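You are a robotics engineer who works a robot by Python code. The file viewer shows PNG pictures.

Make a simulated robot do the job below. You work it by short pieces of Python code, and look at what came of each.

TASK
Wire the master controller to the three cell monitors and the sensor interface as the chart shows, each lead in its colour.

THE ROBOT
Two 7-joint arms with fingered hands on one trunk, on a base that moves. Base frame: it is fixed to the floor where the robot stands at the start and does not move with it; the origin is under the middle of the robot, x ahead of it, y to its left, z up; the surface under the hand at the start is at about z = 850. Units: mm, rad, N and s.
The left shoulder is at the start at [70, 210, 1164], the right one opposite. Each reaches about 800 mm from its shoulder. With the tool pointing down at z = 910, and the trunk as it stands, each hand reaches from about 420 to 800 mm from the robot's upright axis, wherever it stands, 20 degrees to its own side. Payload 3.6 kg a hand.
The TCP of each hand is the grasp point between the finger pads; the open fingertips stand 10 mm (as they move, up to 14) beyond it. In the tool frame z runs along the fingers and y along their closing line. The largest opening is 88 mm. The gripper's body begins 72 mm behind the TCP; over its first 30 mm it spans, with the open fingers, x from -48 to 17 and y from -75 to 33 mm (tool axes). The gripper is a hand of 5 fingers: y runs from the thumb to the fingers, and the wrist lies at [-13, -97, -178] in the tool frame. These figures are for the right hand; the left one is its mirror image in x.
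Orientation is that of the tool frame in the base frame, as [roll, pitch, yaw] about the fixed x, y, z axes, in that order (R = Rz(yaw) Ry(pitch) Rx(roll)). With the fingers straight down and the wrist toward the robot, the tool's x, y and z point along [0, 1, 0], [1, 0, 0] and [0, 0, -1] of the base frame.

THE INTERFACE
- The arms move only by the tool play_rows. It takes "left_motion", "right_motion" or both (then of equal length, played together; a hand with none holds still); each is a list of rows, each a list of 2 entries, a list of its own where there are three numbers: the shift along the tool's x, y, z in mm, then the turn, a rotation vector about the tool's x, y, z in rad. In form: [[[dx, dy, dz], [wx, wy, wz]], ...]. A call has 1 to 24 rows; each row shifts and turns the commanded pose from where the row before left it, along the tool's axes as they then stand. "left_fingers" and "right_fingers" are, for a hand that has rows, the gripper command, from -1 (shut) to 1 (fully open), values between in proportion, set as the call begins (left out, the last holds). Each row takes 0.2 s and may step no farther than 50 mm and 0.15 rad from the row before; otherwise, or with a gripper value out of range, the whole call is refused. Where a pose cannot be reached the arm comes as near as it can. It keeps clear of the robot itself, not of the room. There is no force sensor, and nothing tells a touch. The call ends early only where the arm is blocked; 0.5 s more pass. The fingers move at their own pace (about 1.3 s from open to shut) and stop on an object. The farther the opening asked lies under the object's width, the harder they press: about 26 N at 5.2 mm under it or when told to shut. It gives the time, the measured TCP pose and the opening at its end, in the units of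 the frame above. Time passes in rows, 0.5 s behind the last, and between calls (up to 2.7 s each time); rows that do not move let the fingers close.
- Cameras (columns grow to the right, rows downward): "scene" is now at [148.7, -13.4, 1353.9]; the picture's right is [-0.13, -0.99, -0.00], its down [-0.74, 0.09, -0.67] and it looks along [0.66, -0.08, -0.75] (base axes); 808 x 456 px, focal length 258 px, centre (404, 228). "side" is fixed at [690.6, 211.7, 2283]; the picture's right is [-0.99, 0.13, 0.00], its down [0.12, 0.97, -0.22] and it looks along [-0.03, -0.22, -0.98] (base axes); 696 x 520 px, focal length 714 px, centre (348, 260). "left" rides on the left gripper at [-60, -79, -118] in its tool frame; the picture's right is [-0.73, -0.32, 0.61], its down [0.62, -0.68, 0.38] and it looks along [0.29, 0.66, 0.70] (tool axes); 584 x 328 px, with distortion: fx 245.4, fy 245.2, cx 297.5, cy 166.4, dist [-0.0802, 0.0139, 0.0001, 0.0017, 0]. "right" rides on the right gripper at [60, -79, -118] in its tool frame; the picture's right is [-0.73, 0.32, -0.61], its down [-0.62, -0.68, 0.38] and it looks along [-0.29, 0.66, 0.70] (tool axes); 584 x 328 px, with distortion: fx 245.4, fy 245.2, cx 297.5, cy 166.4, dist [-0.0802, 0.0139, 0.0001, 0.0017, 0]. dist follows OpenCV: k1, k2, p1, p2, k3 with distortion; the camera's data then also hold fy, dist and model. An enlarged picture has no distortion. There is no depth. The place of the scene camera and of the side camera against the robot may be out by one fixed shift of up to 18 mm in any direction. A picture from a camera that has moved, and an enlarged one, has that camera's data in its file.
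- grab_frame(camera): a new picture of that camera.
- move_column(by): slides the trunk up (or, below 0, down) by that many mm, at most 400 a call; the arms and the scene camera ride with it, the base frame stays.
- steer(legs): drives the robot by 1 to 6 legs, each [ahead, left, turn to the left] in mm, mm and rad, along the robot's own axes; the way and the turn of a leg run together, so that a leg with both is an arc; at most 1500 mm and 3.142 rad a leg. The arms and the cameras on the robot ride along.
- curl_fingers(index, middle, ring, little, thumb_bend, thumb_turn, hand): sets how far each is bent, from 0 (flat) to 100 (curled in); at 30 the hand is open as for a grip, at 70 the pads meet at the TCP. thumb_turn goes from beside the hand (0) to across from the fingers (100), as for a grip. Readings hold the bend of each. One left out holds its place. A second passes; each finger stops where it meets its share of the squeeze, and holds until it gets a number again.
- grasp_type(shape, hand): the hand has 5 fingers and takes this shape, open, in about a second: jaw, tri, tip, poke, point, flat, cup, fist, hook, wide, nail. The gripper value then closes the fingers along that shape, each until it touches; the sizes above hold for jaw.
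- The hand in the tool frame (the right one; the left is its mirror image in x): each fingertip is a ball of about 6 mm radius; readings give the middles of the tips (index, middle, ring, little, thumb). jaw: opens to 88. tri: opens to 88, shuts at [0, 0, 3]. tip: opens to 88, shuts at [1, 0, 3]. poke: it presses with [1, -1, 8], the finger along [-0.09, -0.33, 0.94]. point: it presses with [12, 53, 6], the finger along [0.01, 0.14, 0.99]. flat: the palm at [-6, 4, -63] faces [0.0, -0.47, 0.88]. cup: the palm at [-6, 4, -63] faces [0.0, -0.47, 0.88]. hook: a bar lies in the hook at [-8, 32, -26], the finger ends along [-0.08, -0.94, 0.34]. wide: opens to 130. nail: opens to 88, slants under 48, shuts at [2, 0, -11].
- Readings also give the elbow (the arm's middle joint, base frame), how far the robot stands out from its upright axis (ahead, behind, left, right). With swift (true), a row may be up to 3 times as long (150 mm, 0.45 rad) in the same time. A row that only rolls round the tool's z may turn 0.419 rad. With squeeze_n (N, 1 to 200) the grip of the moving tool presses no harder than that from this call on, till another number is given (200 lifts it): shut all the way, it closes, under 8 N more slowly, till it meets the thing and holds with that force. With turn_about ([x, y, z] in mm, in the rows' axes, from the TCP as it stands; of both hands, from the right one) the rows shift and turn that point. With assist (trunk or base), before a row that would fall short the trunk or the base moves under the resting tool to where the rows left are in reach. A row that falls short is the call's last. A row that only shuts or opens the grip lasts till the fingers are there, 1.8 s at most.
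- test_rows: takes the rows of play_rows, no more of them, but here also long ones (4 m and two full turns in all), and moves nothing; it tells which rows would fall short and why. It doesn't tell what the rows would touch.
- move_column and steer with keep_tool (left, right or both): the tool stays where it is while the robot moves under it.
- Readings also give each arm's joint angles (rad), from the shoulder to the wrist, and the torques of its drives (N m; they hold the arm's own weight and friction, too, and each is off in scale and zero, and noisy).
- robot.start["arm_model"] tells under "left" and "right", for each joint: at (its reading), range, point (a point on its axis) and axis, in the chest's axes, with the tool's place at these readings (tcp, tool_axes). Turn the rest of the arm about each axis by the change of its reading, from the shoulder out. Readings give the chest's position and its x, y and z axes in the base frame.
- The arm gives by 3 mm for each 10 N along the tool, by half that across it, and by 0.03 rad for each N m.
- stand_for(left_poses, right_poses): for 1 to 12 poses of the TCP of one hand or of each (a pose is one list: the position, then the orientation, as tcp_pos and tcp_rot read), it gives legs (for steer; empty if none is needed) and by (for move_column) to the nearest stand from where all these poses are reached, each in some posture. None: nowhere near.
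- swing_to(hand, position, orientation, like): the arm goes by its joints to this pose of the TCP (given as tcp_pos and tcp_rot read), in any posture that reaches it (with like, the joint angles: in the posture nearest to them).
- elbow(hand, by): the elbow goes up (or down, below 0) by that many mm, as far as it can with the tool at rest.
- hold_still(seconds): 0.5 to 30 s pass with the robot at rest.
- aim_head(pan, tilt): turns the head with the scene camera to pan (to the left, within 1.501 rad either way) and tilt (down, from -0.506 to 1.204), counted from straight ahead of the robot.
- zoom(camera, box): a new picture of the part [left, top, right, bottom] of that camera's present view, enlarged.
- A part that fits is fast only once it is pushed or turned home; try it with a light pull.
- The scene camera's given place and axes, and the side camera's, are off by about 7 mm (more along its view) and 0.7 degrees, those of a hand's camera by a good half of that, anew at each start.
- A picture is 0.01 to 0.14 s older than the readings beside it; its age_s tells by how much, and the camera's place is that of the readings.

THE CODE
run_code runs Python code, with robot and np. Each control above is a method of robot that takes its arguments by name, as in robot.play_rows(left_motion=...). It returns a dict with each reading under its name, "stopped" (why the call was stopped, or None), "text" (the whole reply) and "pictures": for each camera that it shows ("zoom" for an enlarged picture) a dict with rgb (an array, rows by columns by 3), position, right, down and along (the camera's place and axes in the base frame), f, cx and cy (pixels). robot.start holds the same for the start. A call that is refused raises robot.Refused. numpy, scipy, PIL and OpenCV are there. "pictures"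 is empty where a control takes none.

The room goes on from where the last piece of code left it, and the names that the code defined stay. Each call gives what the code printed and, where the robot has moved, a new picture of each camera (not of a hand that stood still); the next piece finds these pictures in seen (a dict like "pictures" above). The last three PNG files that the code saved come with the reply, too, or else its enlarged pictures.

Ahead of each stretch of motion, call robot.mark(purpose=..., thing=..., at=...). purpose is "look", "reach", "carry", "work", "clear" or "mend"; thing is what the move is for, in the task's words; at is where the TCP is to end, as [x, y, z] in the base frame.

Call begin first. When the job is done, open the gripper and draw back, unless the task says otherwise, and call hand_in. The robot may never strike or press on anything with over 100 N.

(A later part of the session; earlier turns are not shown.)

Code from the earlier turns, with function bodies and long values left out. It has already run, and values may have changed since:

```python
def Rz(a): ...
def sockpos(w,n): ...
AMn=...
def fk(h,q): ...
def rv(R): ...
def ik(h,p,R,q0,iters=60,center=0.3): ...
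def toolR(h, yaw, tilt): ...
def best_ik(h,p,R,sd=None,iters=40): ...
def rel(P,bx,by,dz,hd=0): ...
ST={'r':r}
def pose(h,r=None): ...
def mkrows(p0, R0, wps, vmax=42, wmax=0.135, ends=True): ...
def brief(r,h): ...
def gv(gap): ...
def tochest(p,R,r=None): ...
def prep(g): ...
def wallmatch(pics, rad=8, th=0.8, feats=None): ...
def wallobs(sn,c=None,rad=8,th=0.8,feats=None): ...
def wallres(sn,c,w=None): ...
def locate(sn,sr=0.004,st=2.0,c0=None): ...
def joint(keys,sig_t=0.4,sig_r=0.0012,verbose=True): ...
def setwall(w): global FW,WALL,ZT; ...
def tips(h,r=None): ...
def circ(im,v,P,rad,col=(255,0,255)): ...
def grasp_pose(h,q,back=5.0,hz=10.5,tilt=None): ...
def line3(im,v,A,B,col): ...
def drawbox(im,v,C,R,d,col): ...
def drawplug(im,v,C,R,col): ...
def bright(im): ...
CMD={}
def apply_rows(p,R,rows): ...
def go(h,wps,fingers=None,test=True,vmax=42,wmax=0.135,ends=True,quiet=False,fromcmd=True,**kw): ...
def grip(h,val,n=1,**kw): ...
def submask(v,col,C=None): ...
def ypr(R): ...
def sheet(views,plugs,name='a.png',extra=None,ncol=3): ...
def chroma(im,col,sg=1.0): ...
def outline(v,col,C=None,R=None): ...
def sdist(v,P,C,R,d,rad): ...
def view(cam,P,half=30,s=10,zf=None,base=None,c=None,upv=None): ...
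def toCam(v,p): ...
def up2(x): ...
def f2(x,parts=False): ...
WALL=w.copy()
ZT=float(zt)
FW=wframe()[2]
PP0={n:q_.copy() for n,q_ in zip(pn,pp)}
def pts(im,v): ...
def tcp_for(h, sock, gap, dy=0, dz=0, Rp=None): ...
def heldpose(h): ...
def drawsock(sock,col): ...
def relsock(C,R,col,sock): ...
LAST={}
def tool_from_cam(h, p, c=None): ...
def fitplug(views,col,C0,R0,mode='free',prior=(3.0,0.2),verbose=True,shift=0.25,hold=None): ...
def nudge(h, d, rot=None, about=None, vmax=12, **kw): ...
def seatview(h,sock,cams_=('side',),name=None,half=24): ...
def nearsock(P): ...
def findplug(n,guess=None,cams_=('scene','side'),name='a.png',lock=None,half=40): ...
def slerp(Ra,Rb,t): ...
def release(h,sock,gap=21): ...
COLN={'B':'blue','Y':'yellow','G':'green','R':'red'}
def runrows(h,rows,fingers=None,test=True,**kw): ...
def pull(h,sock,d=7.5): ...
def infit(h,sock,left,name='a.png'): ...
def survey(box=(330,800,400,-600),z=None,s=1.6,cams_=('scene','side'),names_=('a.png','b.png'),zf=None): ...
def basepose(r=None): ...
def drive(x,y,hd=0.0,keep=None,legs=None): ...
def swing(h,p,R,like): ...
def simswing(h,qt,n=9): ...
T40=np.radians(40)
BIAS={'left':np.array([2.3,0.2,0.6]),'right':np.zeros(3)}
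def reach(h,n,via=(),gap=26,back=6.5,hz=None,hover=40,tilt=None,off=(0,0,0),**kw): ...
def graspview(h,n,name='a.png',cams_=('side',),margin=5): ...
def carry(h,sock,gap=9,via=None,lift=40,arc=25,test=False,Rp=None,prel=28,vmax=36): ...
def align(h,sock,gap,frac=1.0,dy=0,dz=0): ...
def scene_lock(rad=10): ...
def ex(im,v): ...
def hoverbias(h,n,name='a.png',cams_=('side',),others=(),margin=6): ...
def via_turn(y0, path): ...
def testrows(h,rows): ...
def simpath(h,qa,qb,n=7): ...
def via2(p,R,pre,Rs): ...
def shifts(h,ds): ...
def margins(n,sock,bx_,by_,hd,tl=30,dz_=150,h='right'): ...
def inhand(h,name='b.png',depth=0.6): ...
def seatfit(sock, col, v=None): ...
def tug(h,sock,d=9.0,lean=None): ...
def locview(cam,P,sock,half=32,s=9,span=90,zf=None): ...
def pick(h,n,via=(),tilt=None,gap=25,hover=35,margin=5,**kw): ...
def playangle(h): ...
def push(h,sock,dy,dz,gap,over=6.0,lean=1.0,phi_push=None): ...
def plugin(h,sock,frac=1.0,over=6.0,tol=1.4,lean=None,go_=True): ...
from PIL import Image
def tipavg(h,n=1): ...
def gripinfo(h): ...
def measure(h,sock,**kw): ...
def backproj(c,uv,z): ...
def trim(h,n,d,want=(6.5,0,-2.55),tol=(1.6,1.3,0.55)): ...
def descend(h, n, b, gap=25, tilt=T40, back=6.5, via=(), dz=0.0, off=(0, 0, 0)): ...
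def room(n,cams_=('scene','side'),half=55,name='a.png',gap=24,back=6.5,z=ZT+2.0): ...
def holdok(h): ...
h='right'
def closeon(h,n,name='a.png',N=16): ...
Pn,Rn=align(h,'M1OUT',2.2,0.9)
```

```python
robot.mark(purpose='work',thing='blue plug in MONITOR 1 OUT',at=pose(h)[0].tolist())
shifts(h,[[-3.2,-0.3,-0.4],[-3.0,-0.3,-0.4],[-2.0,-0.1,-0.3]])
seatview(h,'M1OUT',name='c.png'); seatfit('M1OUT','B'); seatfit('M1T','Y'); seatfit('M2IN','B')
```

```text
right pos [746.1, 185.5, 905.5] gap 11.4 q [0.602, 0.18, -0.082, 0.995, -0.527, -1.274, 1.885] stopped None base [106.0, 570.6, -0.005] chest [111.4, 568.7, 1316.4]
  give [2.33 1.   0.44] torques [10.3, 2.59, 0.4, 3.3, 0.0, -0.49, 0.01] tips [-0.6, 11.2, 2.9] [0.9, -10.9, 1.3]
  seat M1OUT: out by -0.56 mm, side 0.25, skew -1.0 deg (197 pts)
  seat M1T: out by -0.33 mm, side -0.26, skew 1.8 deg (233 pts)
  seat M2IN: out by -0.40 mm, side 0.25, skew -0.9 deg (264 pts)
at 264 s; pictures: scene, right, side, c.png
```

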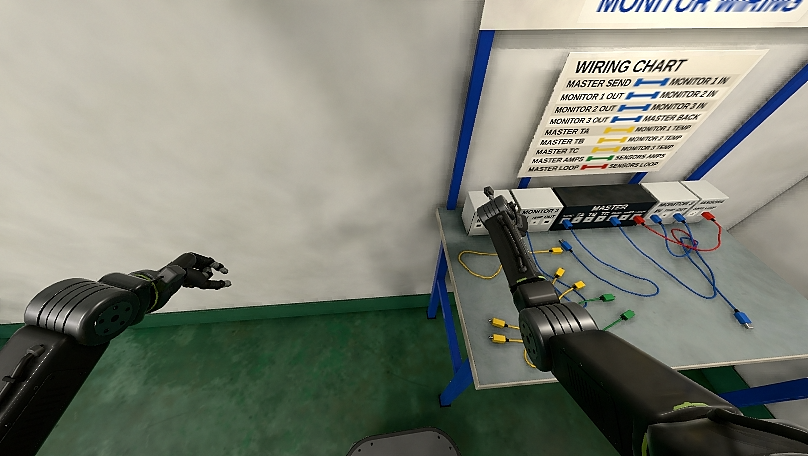

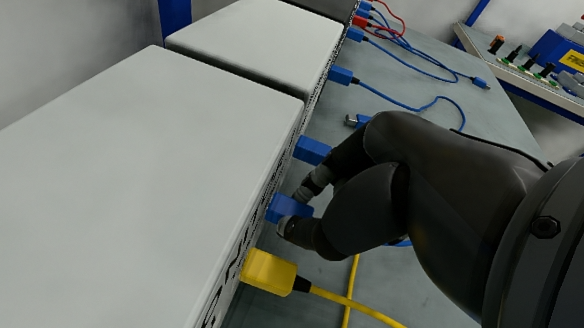

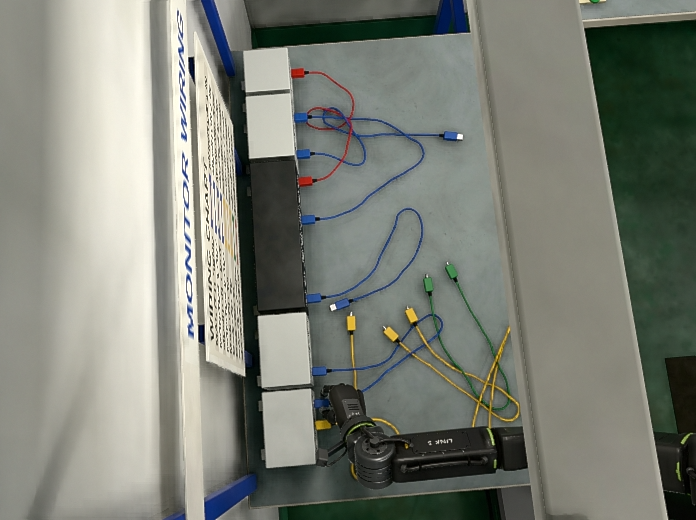

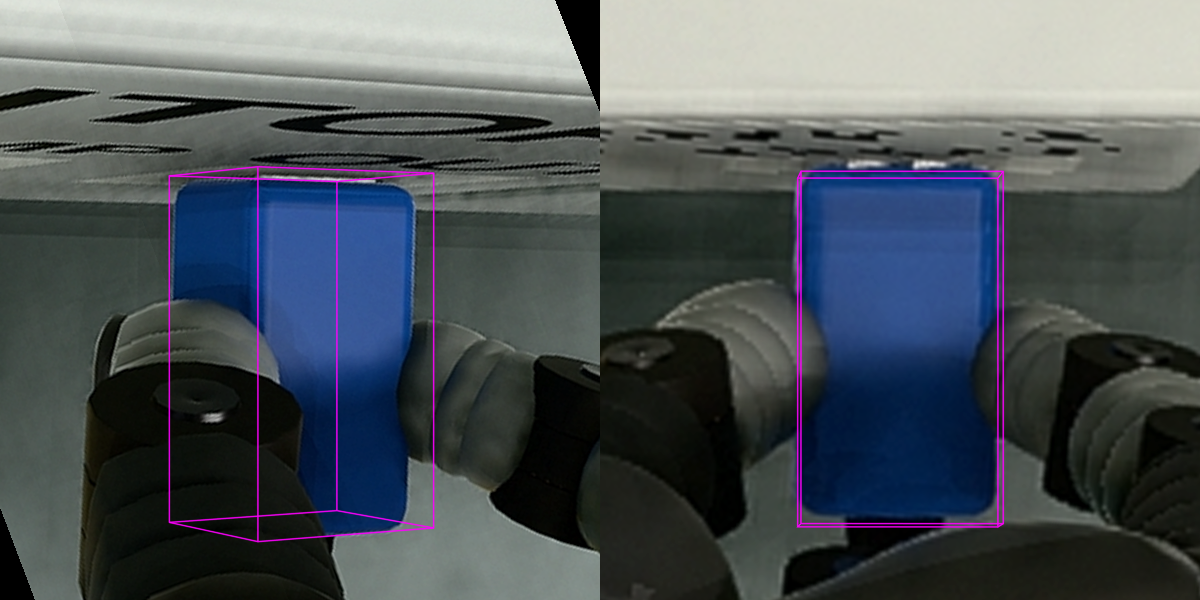

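```python
o=survey((440,760,190,-130),s=3.6,cams_=('side','scene'),names_=('a.png','b.png'))
findplug('B2b',cams_=('side',),name='c.png')
```

```text
fit [('side', 265, 0.09)] shifts [-0.   -0.01]
B2b [688.81  -5.3  857.38] yaw 13.2 | free fit [688.86  -5.27 857.45] [13.48 -1.96  1.12]
at 264 s; pictures: a.png, b.png, c.png
```

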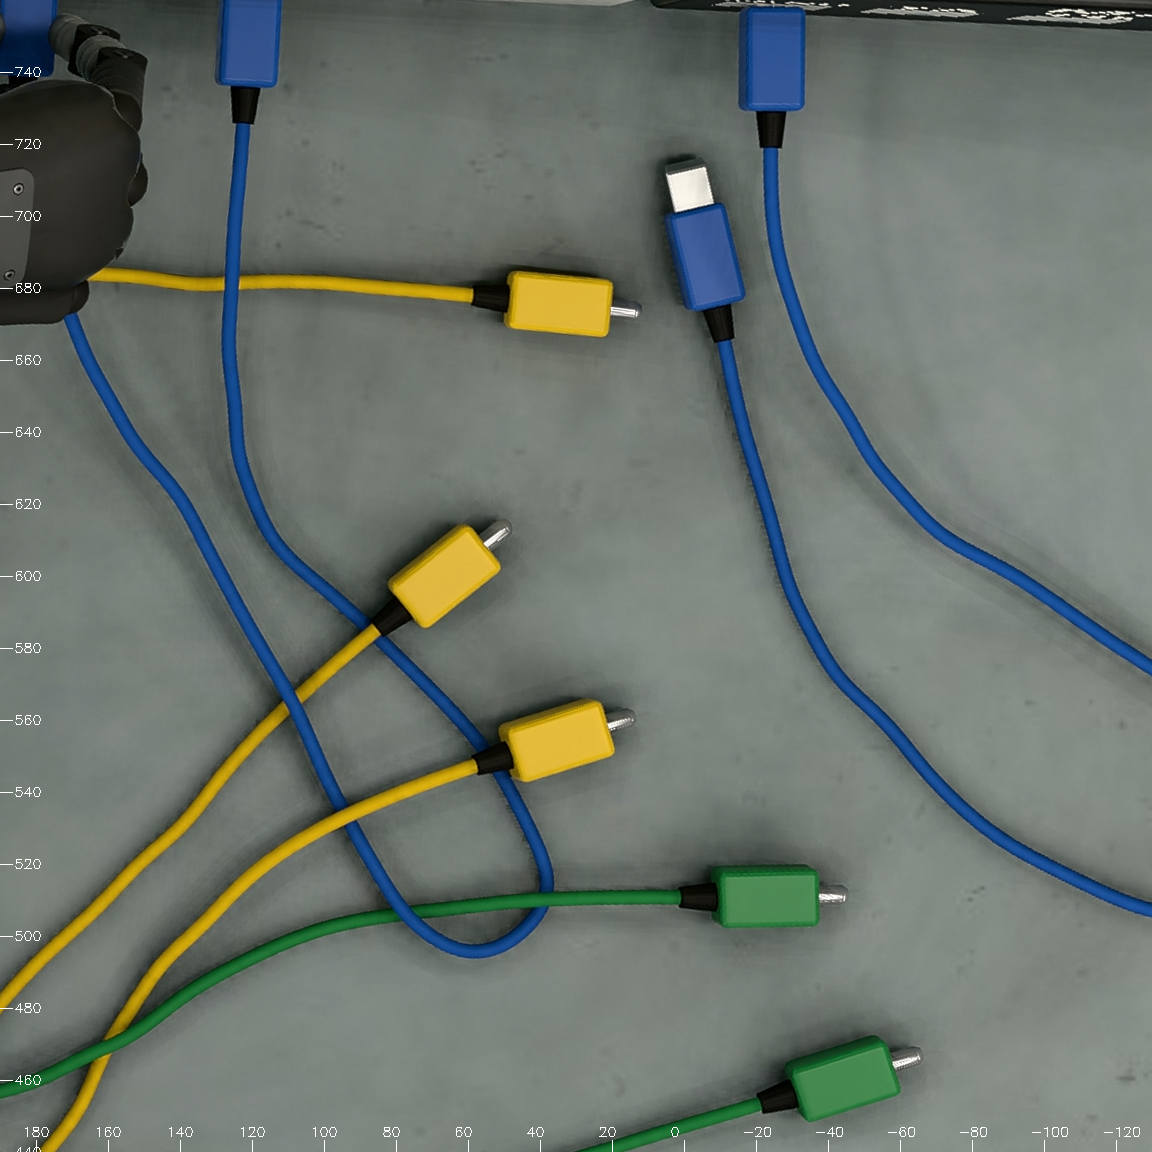

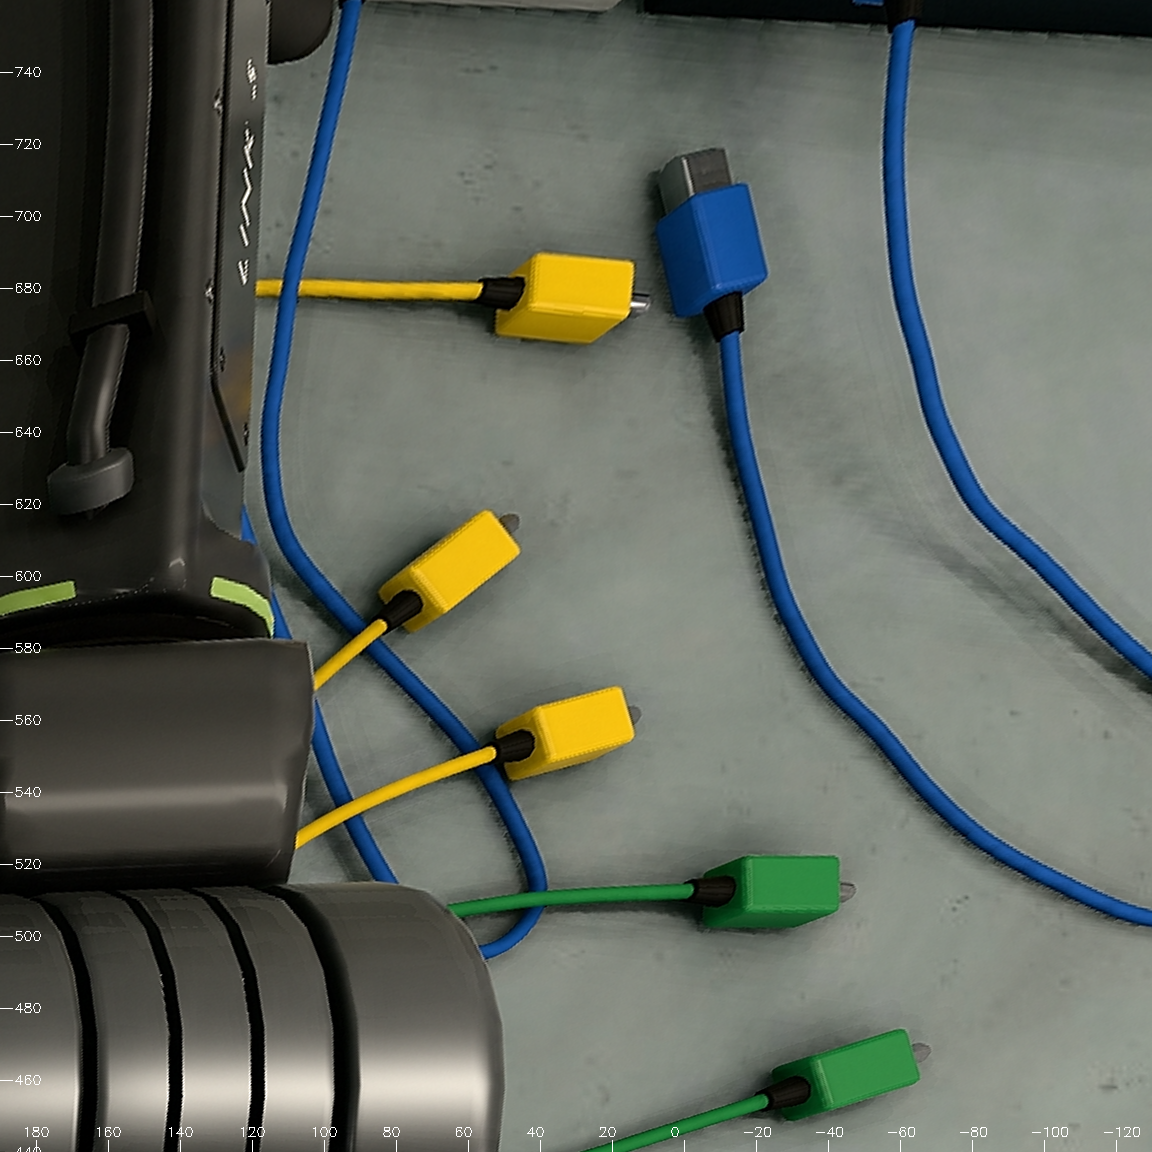

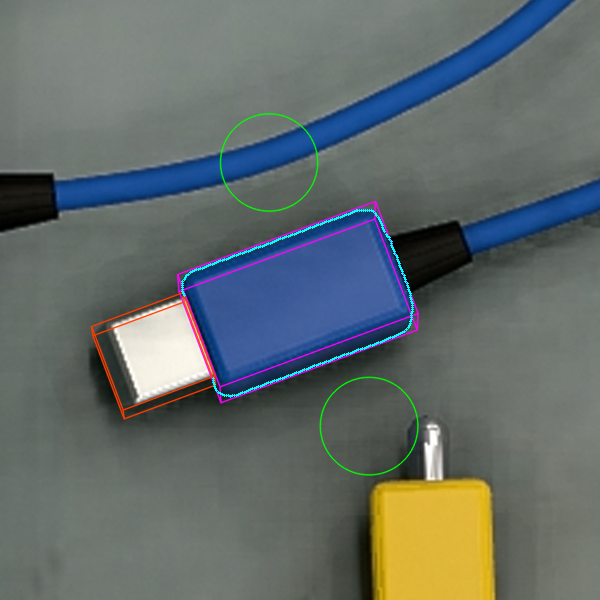

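```python
vs=[view('side',np.array([505,60,ZT+4]),36,300/36,upv=np.array([1.,0,0])),view('side',np.array([555,95,ZT+4]),36,300/36,upv=np.array([1.,0,0]))]
Image.fromarray(np.hstack([bright(v['rgb'])[:600,:600] for v in vs])).save('a.png')
o=survey((330,600,360,-80),s=2.7,cams_=('side','scene'),names_=('b.png','c.png'))
```

```text
at 264 s; pictures: a.png, b.png, c.png
```

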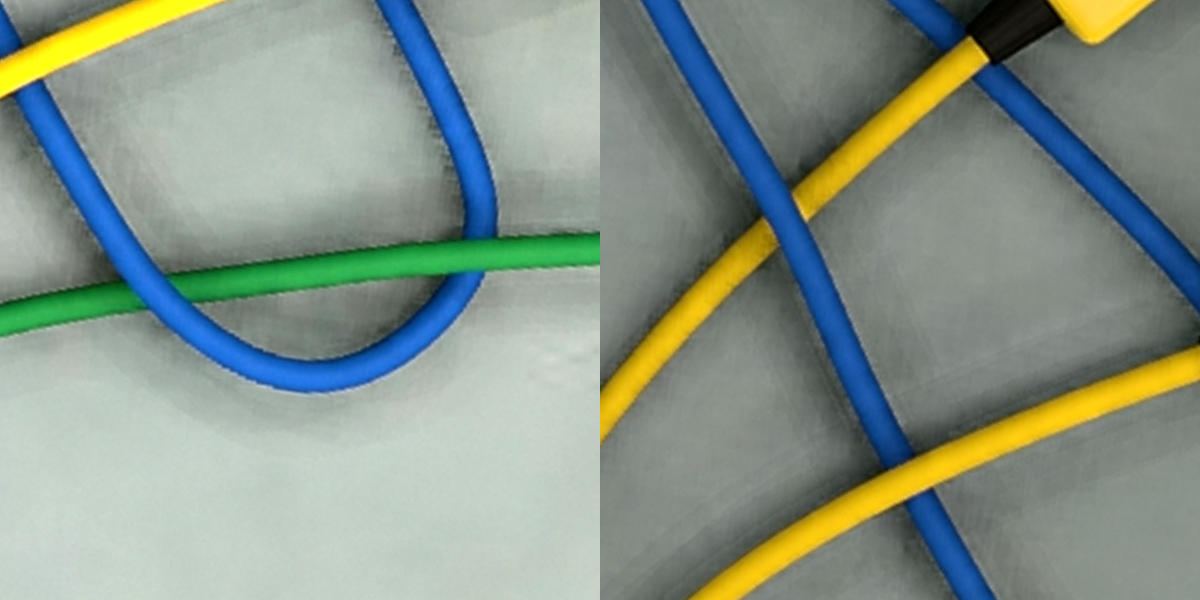

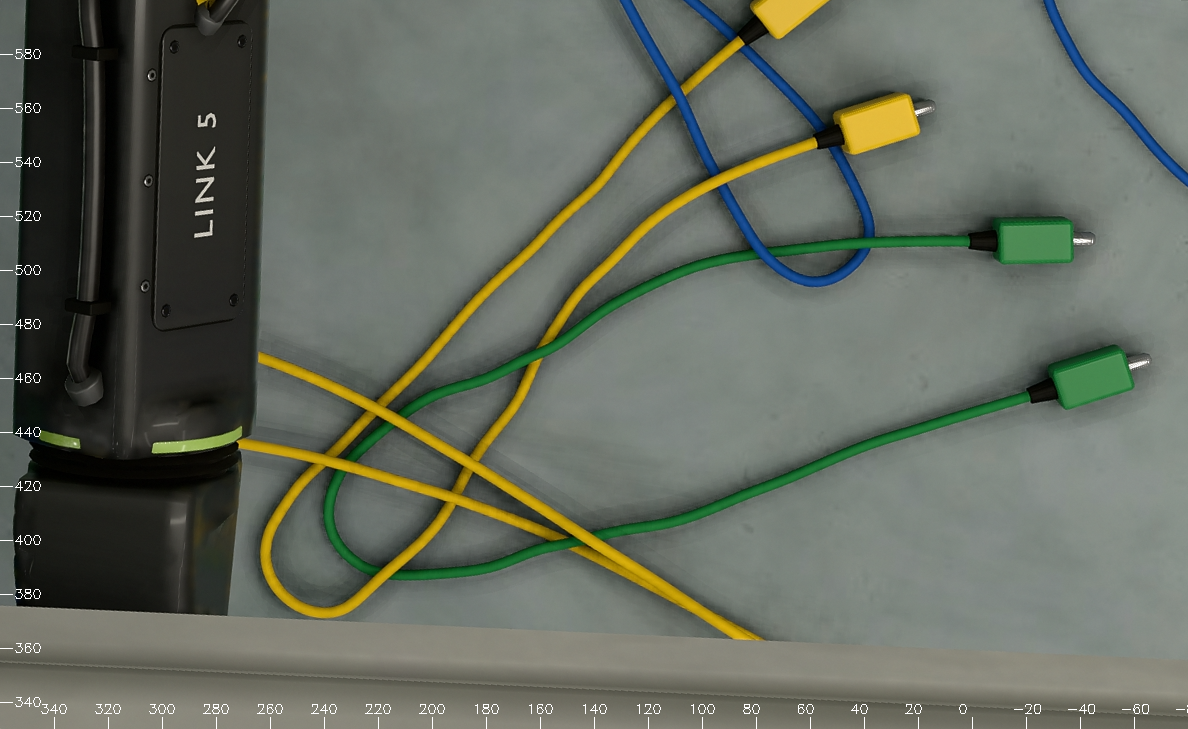

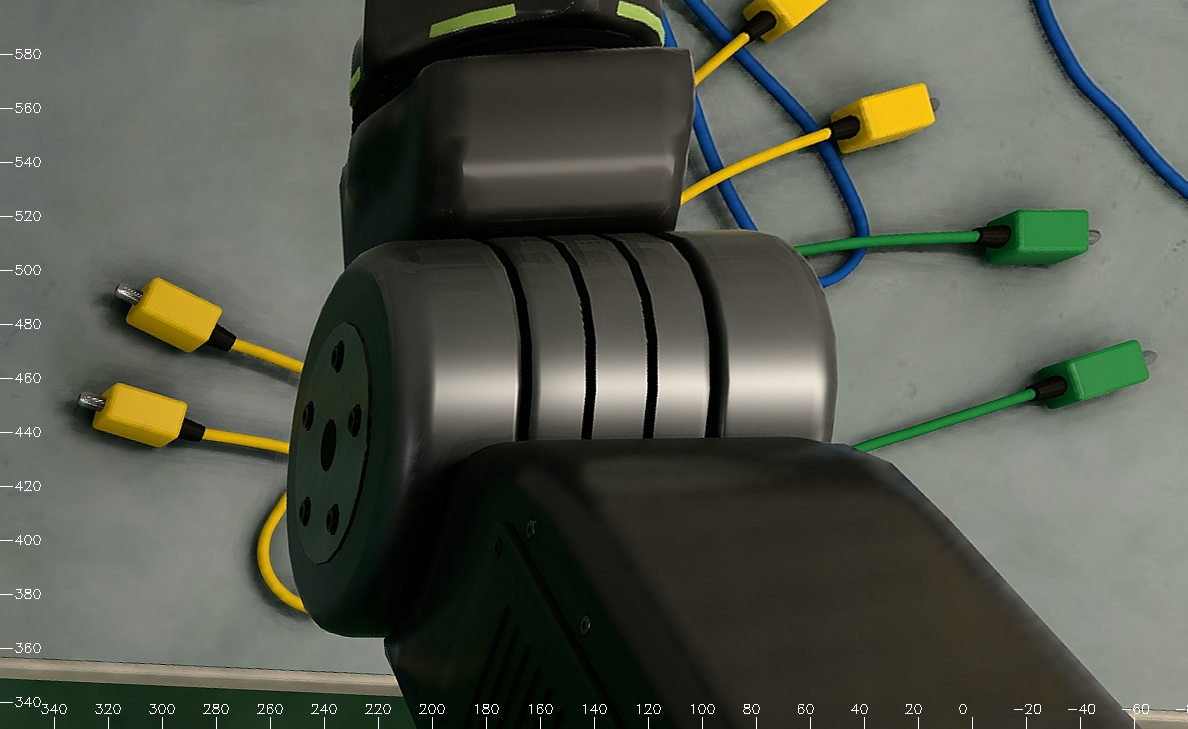

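```python
findplug('Ga',guess=(512,-22,-90),cams_=('side','scene'),name='a.png')
findplug('Gb',guess=(461,-45,-72),cams_=('side','scene'),name='b.png')
findplug('Y2a',guess=(599,66,-52),cams_=('side',),name='c.png')
findplug('Y2b',guess=(554,35,-72),cams_=('side',),name='c.png')
findplug('Y1a',cams_=('side',),name='c.png')
sdD=[np.array([0.3,0.15,0.3,1.4,-0.55,-1.1,1.7]),np.array([-0.6,0.6,0.9,1.4,-0.8,-1.1,1.7]),np.array([-0.3,0.8,1.0,1.2,-1.2,-1.1,2.2])]
def pm(h,P,yaw,bx,by,dz,hd=0,tl=40,sd=None):
    hd=np.radians(hd); m,q,Pn=best_ik(h,rel(P,bx,by,dz,hd),toolR(h,np.radians(yaw)-hd,np.radians(tl)),sd or sdD)
    return round(float(m),2),q
for bx,by,hd in ((106,570,0),(106,620,0),(150,620,0),(150,660,0),(150,600,-15),(150,660,-15),(200,660,-20)):
    for dz in (150,230):
        a=pm('right',[512,-16,860],-90,bx,by,dz,hd); b=pm('right',[505,80,860],-62,bx,by,dz,hd); c=pm('right',[459,-39,860],-72,bx,by,dz,hd)
        print(bx,by,hd,dz,a[0],b[0],c[0],a[1])
```

```text
scene feats 33 rms 0.07 corr [ 0.18 -0.07 -1.12] [-0.01 -0.04 -0.01]
  fit [('side', 282, 0.09), ('scene', 264, 0.07)] shifts [ 0.15  0.09  0.11 -0.21]
Ga [511.4  -22.11 857.38] yaw -89.4 | free fit [511.37 -22.   857.6 ] [-89.39   2.85   0.66]
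  scene feats 33 rms 0.07 corr [ 0.18 -0.06 -1.13] [-0.01 -0.04 -0.01]
  fit [('side', 257, 0.08), ('scene', 225, 0.07)] shifts [ 0.28  0.13  0.22 -0.37]
Gb [460.73 -43.29 857.38] yaw -72.7 | free fit [460.78 -43.56 856.9 ] [-73.01   2.53   0.99]
  fit [('side', 229, 0.15)] shifts [ 0.   -0.02]
Y2a [600.48  66.94 857.38] yaw -51.9 | free fit [600.5   67.05 857.71] [-51.94   2.9    2.28]
  fit [('side', 268, 0.15)] shifts [ 0.01 -0.01]
Y2b [554.91  35.43 857.38] yaw -73.1 | free fit [554.95  35.97 858.64] [-74.25  10.75   1.7 ]
  fit [('side', 269, 0.11)] shifts [0.02 0.  ]
Y1a [675.73  35.22 857.38] yaw -95.2 | free fit [676.41  35.48 858.36] [-95.26   5.1    9.09]
106 570 0 150 0.0 0.11 0.36 [ 0.87  0.27  1.3   0.36 -1.8  -1.41  2.99]
106 570 0 230 -1.0 0.24 0.24 None
106 620 0 150 -1.0 0.21 0.39 None
106 620 0 230 -1.0 0.33 -1.0 None
150 620 0 150 0.11 0.17 0.45 [ 0.8   0.28  1.35  0.54 -1.77 -1.3   2.82]
150 620 0 230 -1.0 0.29 0.32 None
150 660 0 150 -1.0 0.25 0.45 None
150 660 0 230 -1.0 0.39 -1.0 None
150 600 -15 150 -1.0 0.11 0.3 None
150 600 -15 230 -1.0 0.23 0.01 None
150 660 -15 150 -1.0 0.21 0.35 None
150 660 -15 230 -1.0 0.25 -1.0 None
200 660 -20 150 -1.0 0.18 0.39 None
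200 660 -20 230 -1.0 0.29 -1.0 None
at 264 s; pictures: a.png, b.png, c.png
```

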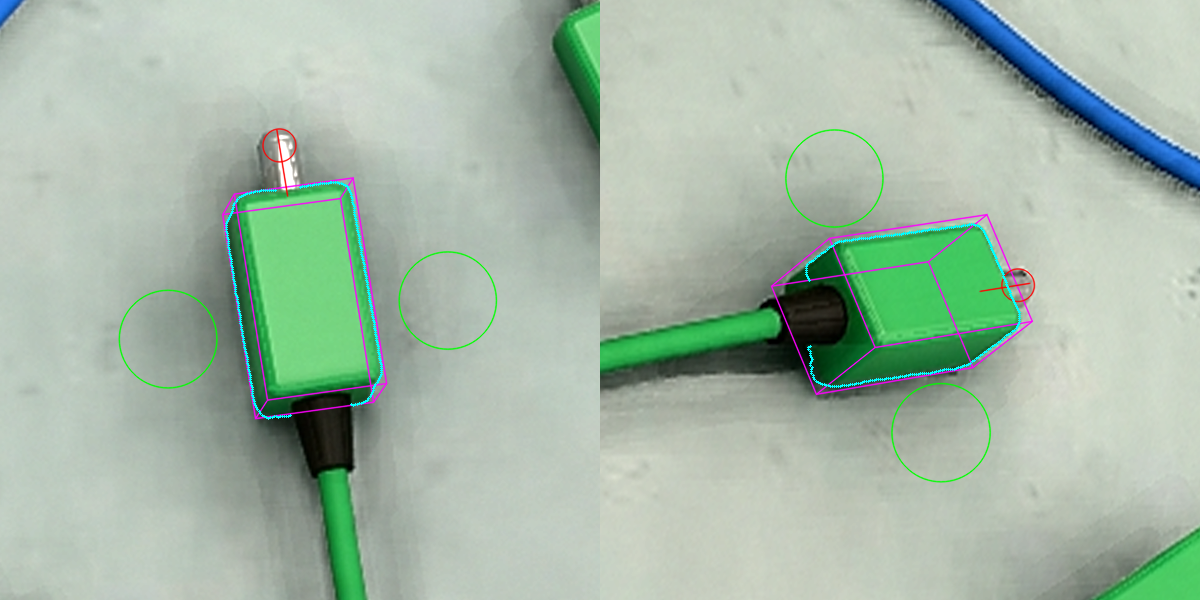

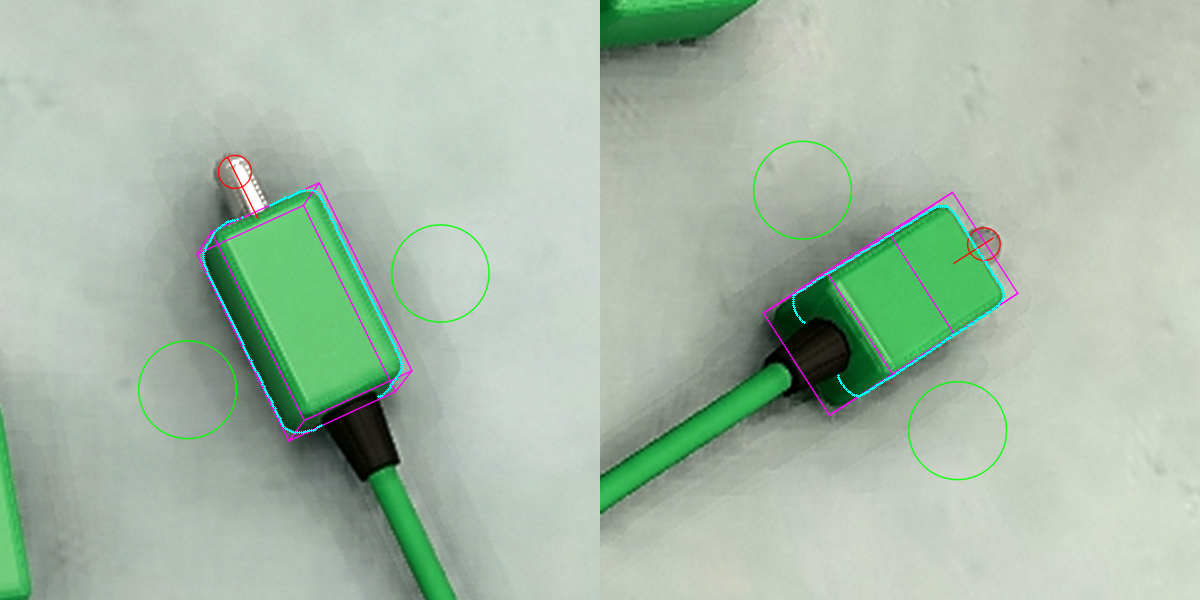

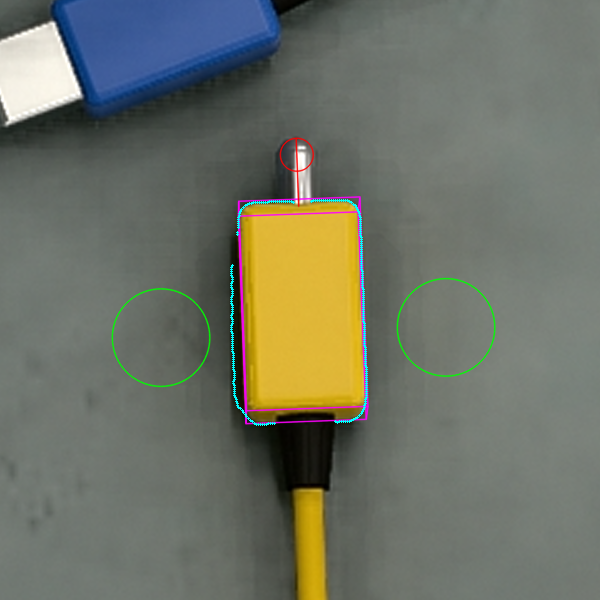

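```python
r=ST['r']; print('left q',r['left_joint angles'],'right q',r['right_joint angles']); print(AMn['left']['rg'].T,AMn['right']['rg'].T)
print({k:v for k,v in r.items() if 'stand' in k or 'out' in k or 'elbow' in k})
# find the mirror signs
qr=np.array([0.45,0.2,0.1,1.2,-0.6,-1.1,2.0]); pr,Rr,_,_=fk('right',qr); Mx=np.diag([1,-1,1.]); 
import itertools
best=[]
for sg in itertools.product((1,-1),repeat=7):
    pl,Rl,_,_=fk('left',qr*np.array(sg)); best.append((np.linalg.norm(pl-Mx@pr)+100*np.linalg.norm(Rl-Mx@Rr@np.diag([-1,1,1.])),sg))
print(sorted(best)[:2])
```

```text
left q [-0.18, 0.897, 0.134, 2.154, 0.759, -1.068, 1.023] right q [0.602, 0.18, -0.082, 0.995, -0.527, -1.274, 1.885]
[[-1.15 -0.4  -2.57  0.03 -2.86 -1.41 -3.  ]
 [ 2.97  2.57  2.57  2.51  2.86  1.41  3.  ]] [[-1.15 -0.4  -2.57  0.03 -2.86 -1.41 -3.  ]
 [ 2.97  2.57  2.57  2.51  2.86  1.41  3.  ]]
{'left_elbow': [171.5, 1020.2, 1125.1], 'right_elbow': [372.8, 304.6, 1081.7], "right joints allow a turn about the tool's z of": [0.698, -2.967], 'stands out': [661.0, 267.0, 529.0, 417.0]}
[(np.float64(1.7710457237518233), (1, 1, 1, 1, 1, 1, 1)), (np.float64(96.44152352051054), (1, 1, -1, 1, 1, 1, 1))]
at 264 s; pictures: none, as the robot has not moved
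```

```python
sdL=sdD+[np.array([0.1,0.7,0,1.4,0.9,-0.6,0.5]),np.array([-0.18,0.9,0.13,2.15,0.76,-1.07,1.02])]
def S(s): return sockpos(WALL,s)-FW*20
for bx,by,hd in ((100,-200,0),(100,-260,0),(60,-260,0),(40,-230,-20),(60,-260,-15),(60,-260,-30),(20,-260,-30)):
    for dz in (150,220):
        o=[pm('left',P,y,bx,by,dz,hd,40,sdL)[0] for P,y in (([512,-16,860],-90),([505,80,860],-70),([480,60,860],-15),([676,41,860],-95),([553,41,860],-73),([597,72,860],-52),(S('TA'),-2.6),(S('TB'),-2.6),(S('M2T'),-2.6))]
        print(bx,by,hd,dz,o)
```

```text
100 -200 0 150 [0.72, 0.69, 0.45, 0.72, 0.78, 0.81, 0.18, 0.13, 0.36]
100 -200 0 220 [1.01, 0.96, 0.4, 0.25, 1.06, 0.88, 0.2, 0.13, 0.37]
100 -260 0 150 [0.81, 0.81, 0.48, 0.57, 0.88, 0.9, 0.25, 0.2, 0.44]
100 -260 0 220 [1.1, 1.1, 0.42, -1.0, 1.17, 1.04, 0.28, 0.23, 0.43]
60 -260 0 150 [0.93, 0.91, 0.49, -1.0, 1.0, 0.94, 0.27, 0.22, 0.46]
60 -260 0 220 [1.1, 1.21, 0.44, -1.0, 1.17, 1.03, -1.0, -1.0, 0.16]
40 -230 -20 150 [0.8, 0.51, 0.37, 0.76, 0.63, 0.79, 0.32, 0.27, 0.5]
40 -230 -20 220 [1.09, 0.68, 0.33, -1.0, 0.87, 0.86, 0.38, 0.34, 0.54]
60 -260 -15 150 [0.82, 0.56, 0.4, 0.71, 0.67, 0.8, 0.32, 0.27, 0.51]
60 -260 -15 220 [1.11, 0.82, 0.36, -1.0, 1.06, 0.89, 0.37, 0.33, 0.53]
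60 -260 -30 150 [0.51, -1.0, 0.26, 0.73, 0.55, 0.58, 0.35, 0.3, 0.52]
60 -260 -30 220 [0.73, 0.5, 0.24, -1.0, 0.58, 0.56, 0.4, 0.36, 0.59]
20 -260 -30 150 [0.73, 0.59, 0.32, 0.49, 0.6, 0.66, 0.41, 0.35, 0.59]
20 -260 -30 220 [0.83, 0.57, 0.3, -1.0, 0.75, 0.68, 0.46, 0.42, 0.68]
at 264 s; pictures: none, as the robot has not moved
```

```python
def fitrows(p0,R0,wps,n):
    lo,hi=0.15,1.0
    rows=mkrows(p0,R0,wps)
    if len(rows)>=n: return rows
    for k in np.linspace(1,0.15,120):
        r_=mkrows(p0,R0,wps,42*k,0.135*k)
        if len(r_)>n: break
        rows=r_
        if len(r_)==n: break
    return rows+[[[0,0,0],[0,0,0]]]*(n-len(rows))
def go2(W,fingers={},test=True):
    n=max(len(mkrows(*CMD[h],W[h])) for h in W); rows={h:fitrows(*CMD[h],W[h],n) for h in W}
    assert n<=24,n
    a={h+'_motion':rows[h] for h in W}; t=robot.test_rows(**a)
    if test=='only' or 'every row is in reach' not in t['text']:
        print(n,t['text'])
        if test=='only': return
        raise RuntimeError('not in reach')
    r=robot.play_rows(**a,**{h+'_fingers':float(v) for h,v in fingers.items()}); ST['r']=r
    for h in W: CMD[h]=apply_rows(*CMD[h],rows[h]); brief(r,h)
    for l in r['text'].split('\n'):
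        if 'reach' in l or 'block' in l: print('!!',l)
    return r
YB={'right':np.radians(3),'left':np.radians(-3)}
b=basepose(); d=np.array([100-b[0],-255-b[1],0])
q=PP0['Ga']; Pg,_=grasp_pose('left',q,6.5,9.6,T40); Rg=toolR('left',q[2]+YB['left'],T40)
CMD['left']=pose('left'); print(CMD['left'][0],ypr(CMD['left'][1]))
p,R=CMD['right']; via=[(p-FW*5+[0,0,18],R),(p-FW*25+[0,0,42],R)]
Rp=toolR('right',np.radians(15),T40)
W={'right':via+[(np.array([b[0]+480,b[1]-330,1030]),Rp)],'left':[(Pg-d+[0,0,70],Rg)]}
go2(W,test='only')
for h_ in W:
    pc,Rc=tochest(*W[h_][-1]); print(h_,ik(h_,pc,Rc,ST['r'][h_+'_joint angles'])[:2])
```

```text
[ 579.4  888.9 1040.1] [ 115.16   29.74 -179.97]
6 every row is in reach
left fingertips at the last pose, as now bent (base frame): [[532.0, 805.0, 926.0], [514.0, 840.0, 956.0], [512.0, 855.0, 952.0], [511.0, 866.0, 949.0], [499.0, 808.0, 928.0]]
right fingertips at the last pose, as now bent (base frame): [[592.0, 231.0, 1028.0], [551.0, 233.0, 1063.0], [536.0, 230.0, 1059.0], [526.0, 230.0, 1056.0], [586.0, 252.0, 1029.0]]
right (array([-0.03, -0.05,  0.24,  2.24, -0.32, -1.33,  1.22]), np.float64(0.10298981269355784))
left (array([-0.23,  1.06, -0.3 ,  1.92,  1.4 , -0.45,  0.3 ]), np.float64(4.626755502283072e-05))
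at 264 s; pictures: scene, side
```

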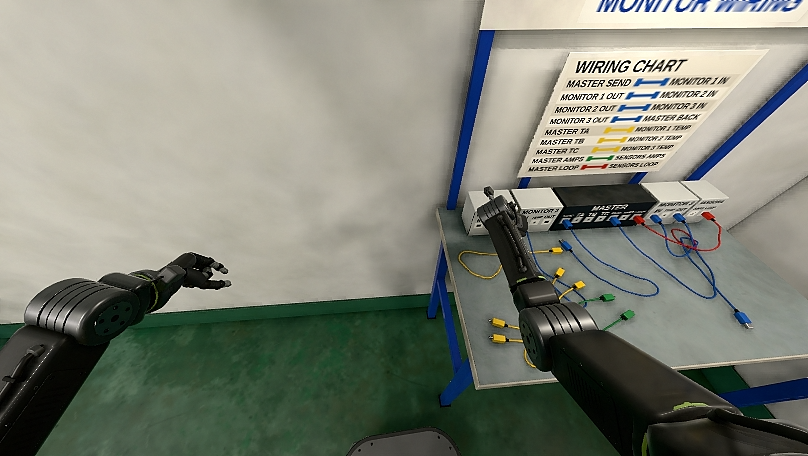

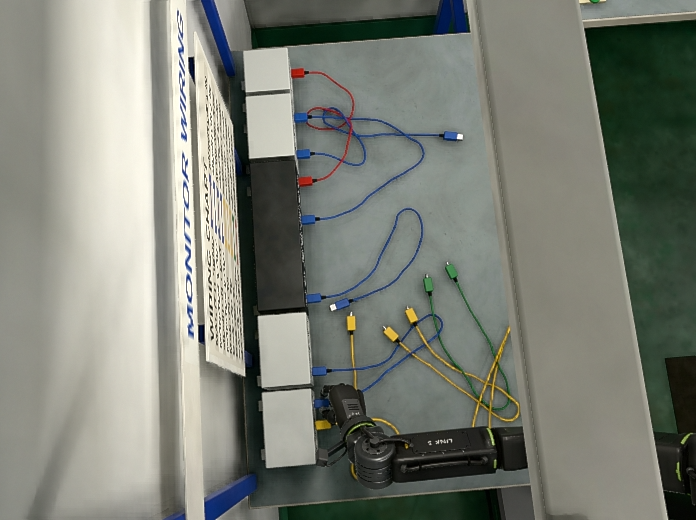

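```python
via=release('right','M1OUT',gap=20)
Rp=toolR('right',np.radians(40),T40)
robot.mark(purpose='reach',thing='plug of the green lead',at=Pg.tolist())
W={'right':via+[(np.array([b[0]+490,b[1]-340,1000]),Rp)],'left':[(Pg-d+[0,0,70],Rg)]}
go2(W,fingers={'left':gv(24)})
drive(100,-255,0)
CMD['right']=pose('right'); CMD['left']=pose('left')
for s_,c_ in (('M1OUT','B'),('M2IN','B'),('SEND','B')): seatfit(s_,c_)
```

```text
released gap 18.9 [744.0, 183.7, 904.1]
right pos [596.4, 229.6, 1000.6] gap 21.4 q [-0.162, 0.401, 0.23, 2.11, 0.3, -1.091, 1.138] stopped None base [105.8, 570.6, -0.005] chest [109.4, 568.5, 1315.0]
left pos [515.9, 809.1, 928.5] gap 23.1 q [-0.3, 0.888, -0.112, 1.927, 1.346, -0.628, 0.227] stopped None base [105.8, 570.6, -0.005] chest [109.4, 568.5, 1315.0]
base [  94.9 -264.3] heading -0.76 stopped None
   left reading-cmd [-0.63  1.98 -1.28]
   right reading-cmd [0.75 1.66 1.  ]
  seat M1OUT: out by -0.43 mm, side -0.03, skew 0.0 deg (291 pts)
  seat M2IN: out by -0.39 mm, side 0.33, skew -1.0 deg (297 pts)
  seat SEND: out by -0.30 mm, side -0.44, skew 2.1 deg (299 pts)
at 272 s; pictures: scene, right, left, side, 1108_zoom.png, 1110_zoom.png, 1112_zoom.png
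```

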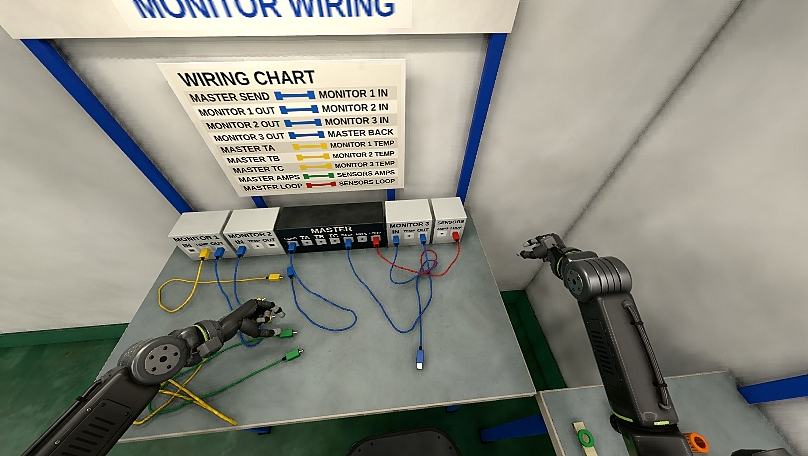

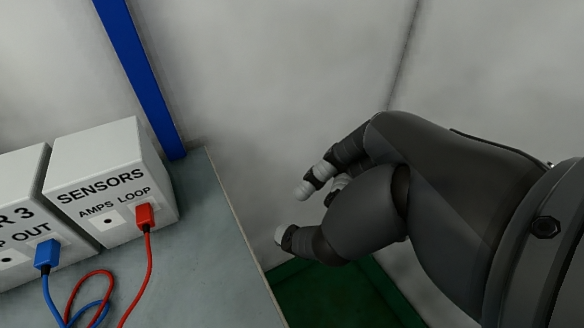

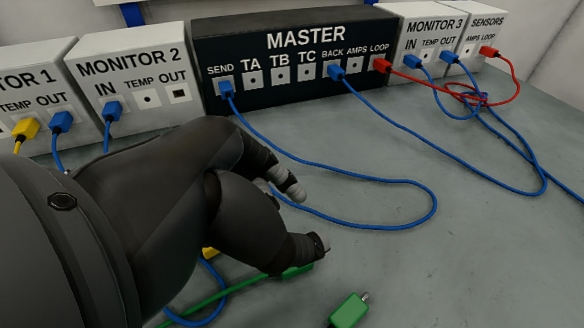

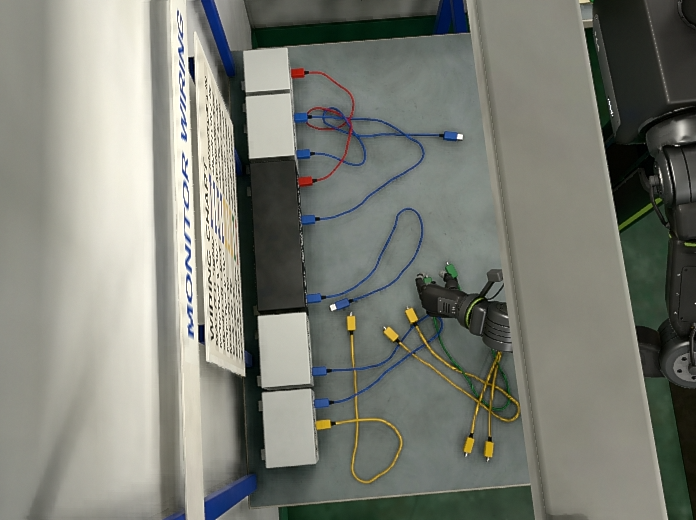

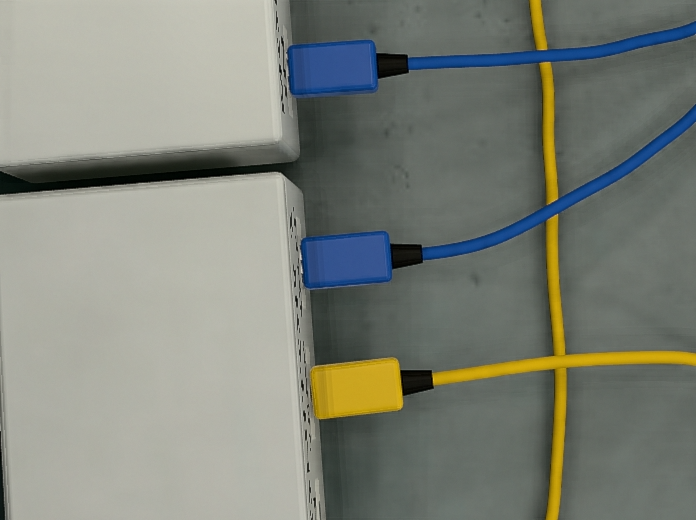

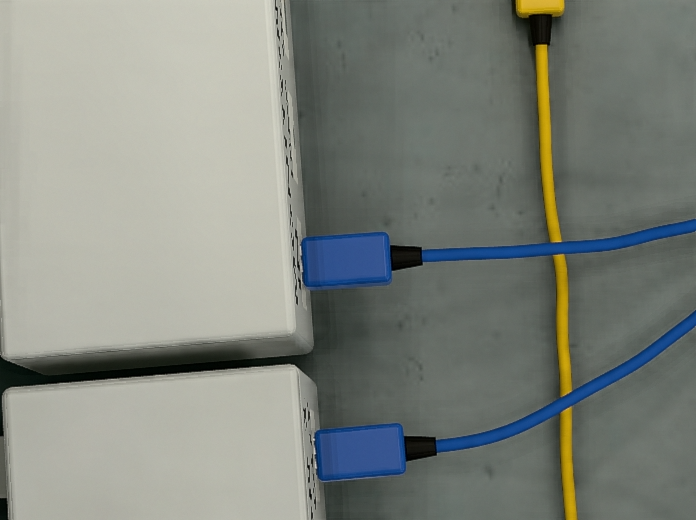

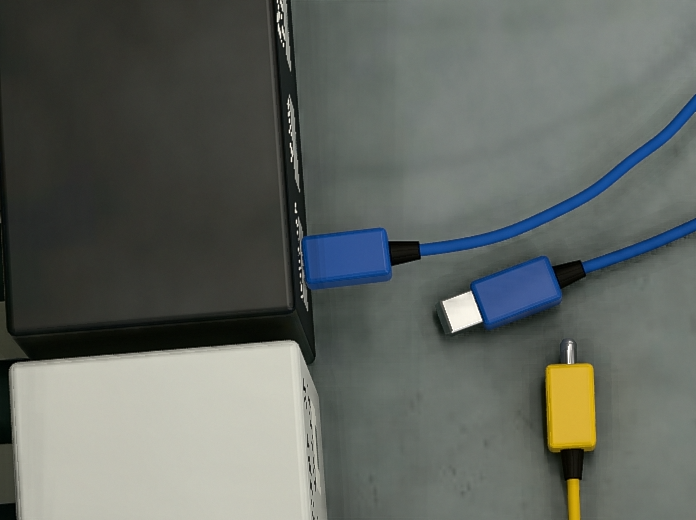

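```python
h='left'; n='Ga'
v=locview(h,sockpos(WALL,'TA'),'TA',span=160); pw,Rw=tool_from_cam(h,v['base'],v['c']); bw=pw-CMD[h][0]; print('wall lock',bw,np.degrees(rv(Rw@CMD[h][1].T)))
b2=hoverbias(h,'Gb',name='a.png')
def descend(h,n,b,gap=24,tilt=T40,back=6.5,via=(),dz=0.0,off=(0,0,0),yb=None,hv=None):
    # down from a hover; b = true TCP - command as seen from the hover
    q=PP0[n]; hz=7.1+2.45+dz+(3.3*np.cos(tilt)-0.5*np.sin(tilt)-2.2); Pg,_=grasp_pose(h,q,back,hz,tilt); Pg=Pg+Rz(q[2])@np.array(off,float)
    Rg=toolR(h,q[2]+(YB[h] if yb is None else yb),tilt)
    robot.mark(purpose='reach',thing='plug of the %s lead'%COLN[n[0]],at=Pg.tolist())
    Pc=Pg-b; p0,R0=CMD[h]; hv=hv or (28 if len(via) else min(25,(p0[2]-Pc[2])*0.6))
    rows=mkrows(p0,R0,list(via)+[(Pc+[0,0,hv],Rg)],vmax=40 if len(via) else 28,ends=len(via)>0); p1,R1=apply_rows(p0,R0,rows)
    rows+=[[(R1.T@np.array([0,0,-hv*f_])).tolist(),[0,0,0]] for f_ in(0.55,0.32,0.13)]
    runrows(h,rows,gv(gap) if gap else None); LAST['grasp']=(n,Pg,Rg); LAST['b']=b
```

```text
left wall feats 19 19 rms 0.05 corr [ 0.22 -0.3   1.67] [0.04 0.09 0.04]
wall lock [ 0.93 -0.67  1.01] [ 0.03 -0.09 -0.05]
  fit [('left', 208, 0.04)] shifts [ 0. -0.]
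  true TCP - cmd [ 0.95 -0.21  0.77]  dyaw -0.07197587264948879
at 272 s; pictures: a.png
```

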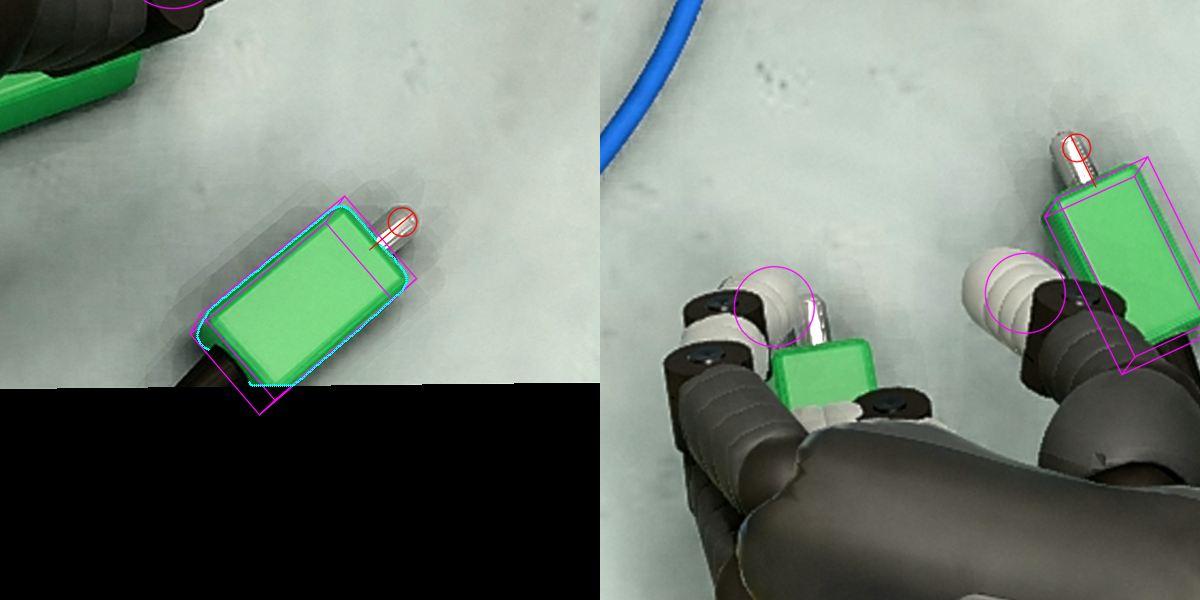

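```python
descend(h,n,np.array([1.0,-0.4,1.0]),gap=23,back=4.5)
d=graspview(h,n,'c.png'); print(tips(h)[[0,4]])
if abs(d[0]-4.5)<3 and abs(d[1])<2.5 and -3.6<d[2]<-1.2: closeon(h,n,'b.png',N=20)
```

```text
left pos [510.6, -19.7, 860.6] gap 22.7 q [-0.241, 0.771, -0.188, 1.684, 1.484, -0.585, -0.072] stopped None base [94.9, -264.3, -0.016] chest [98.0, -265.0, 1315.0]
  fit [('left', 189, 0.07)] shifts [ 0. -0.]
  plug in tool [-0.41 -0.17  4.11] | plug minus TCP (plug axes) [ 2.95 -0.33 -2.88] | seen minus known [-1.64  0.16 -0.29] dyaw -1.5
[[527.28 -22.84 857.56]
 [491.06 -20.2  859.48]]
gap 10.7 tips [-0.8, 8.5, 2.7] [-1.0, -14.0, 1.7] pos [510.3, -19.5, 860.3] None
  fit [('left', 158, 0.05)] shifts [-0. -0.]
  held [-0.93 -1.78  3.39] was [-0.41 -0.17  4.11] turned [ 0.58  2.58 -0.01]
  tips in plug axes: index [-0.3  10.3   0.34] thumb [ -1.45 -12.17   1.33] play 0.8 gap 10.7
at 275 s; pictures: scene, left, side, c.png, b.png
```

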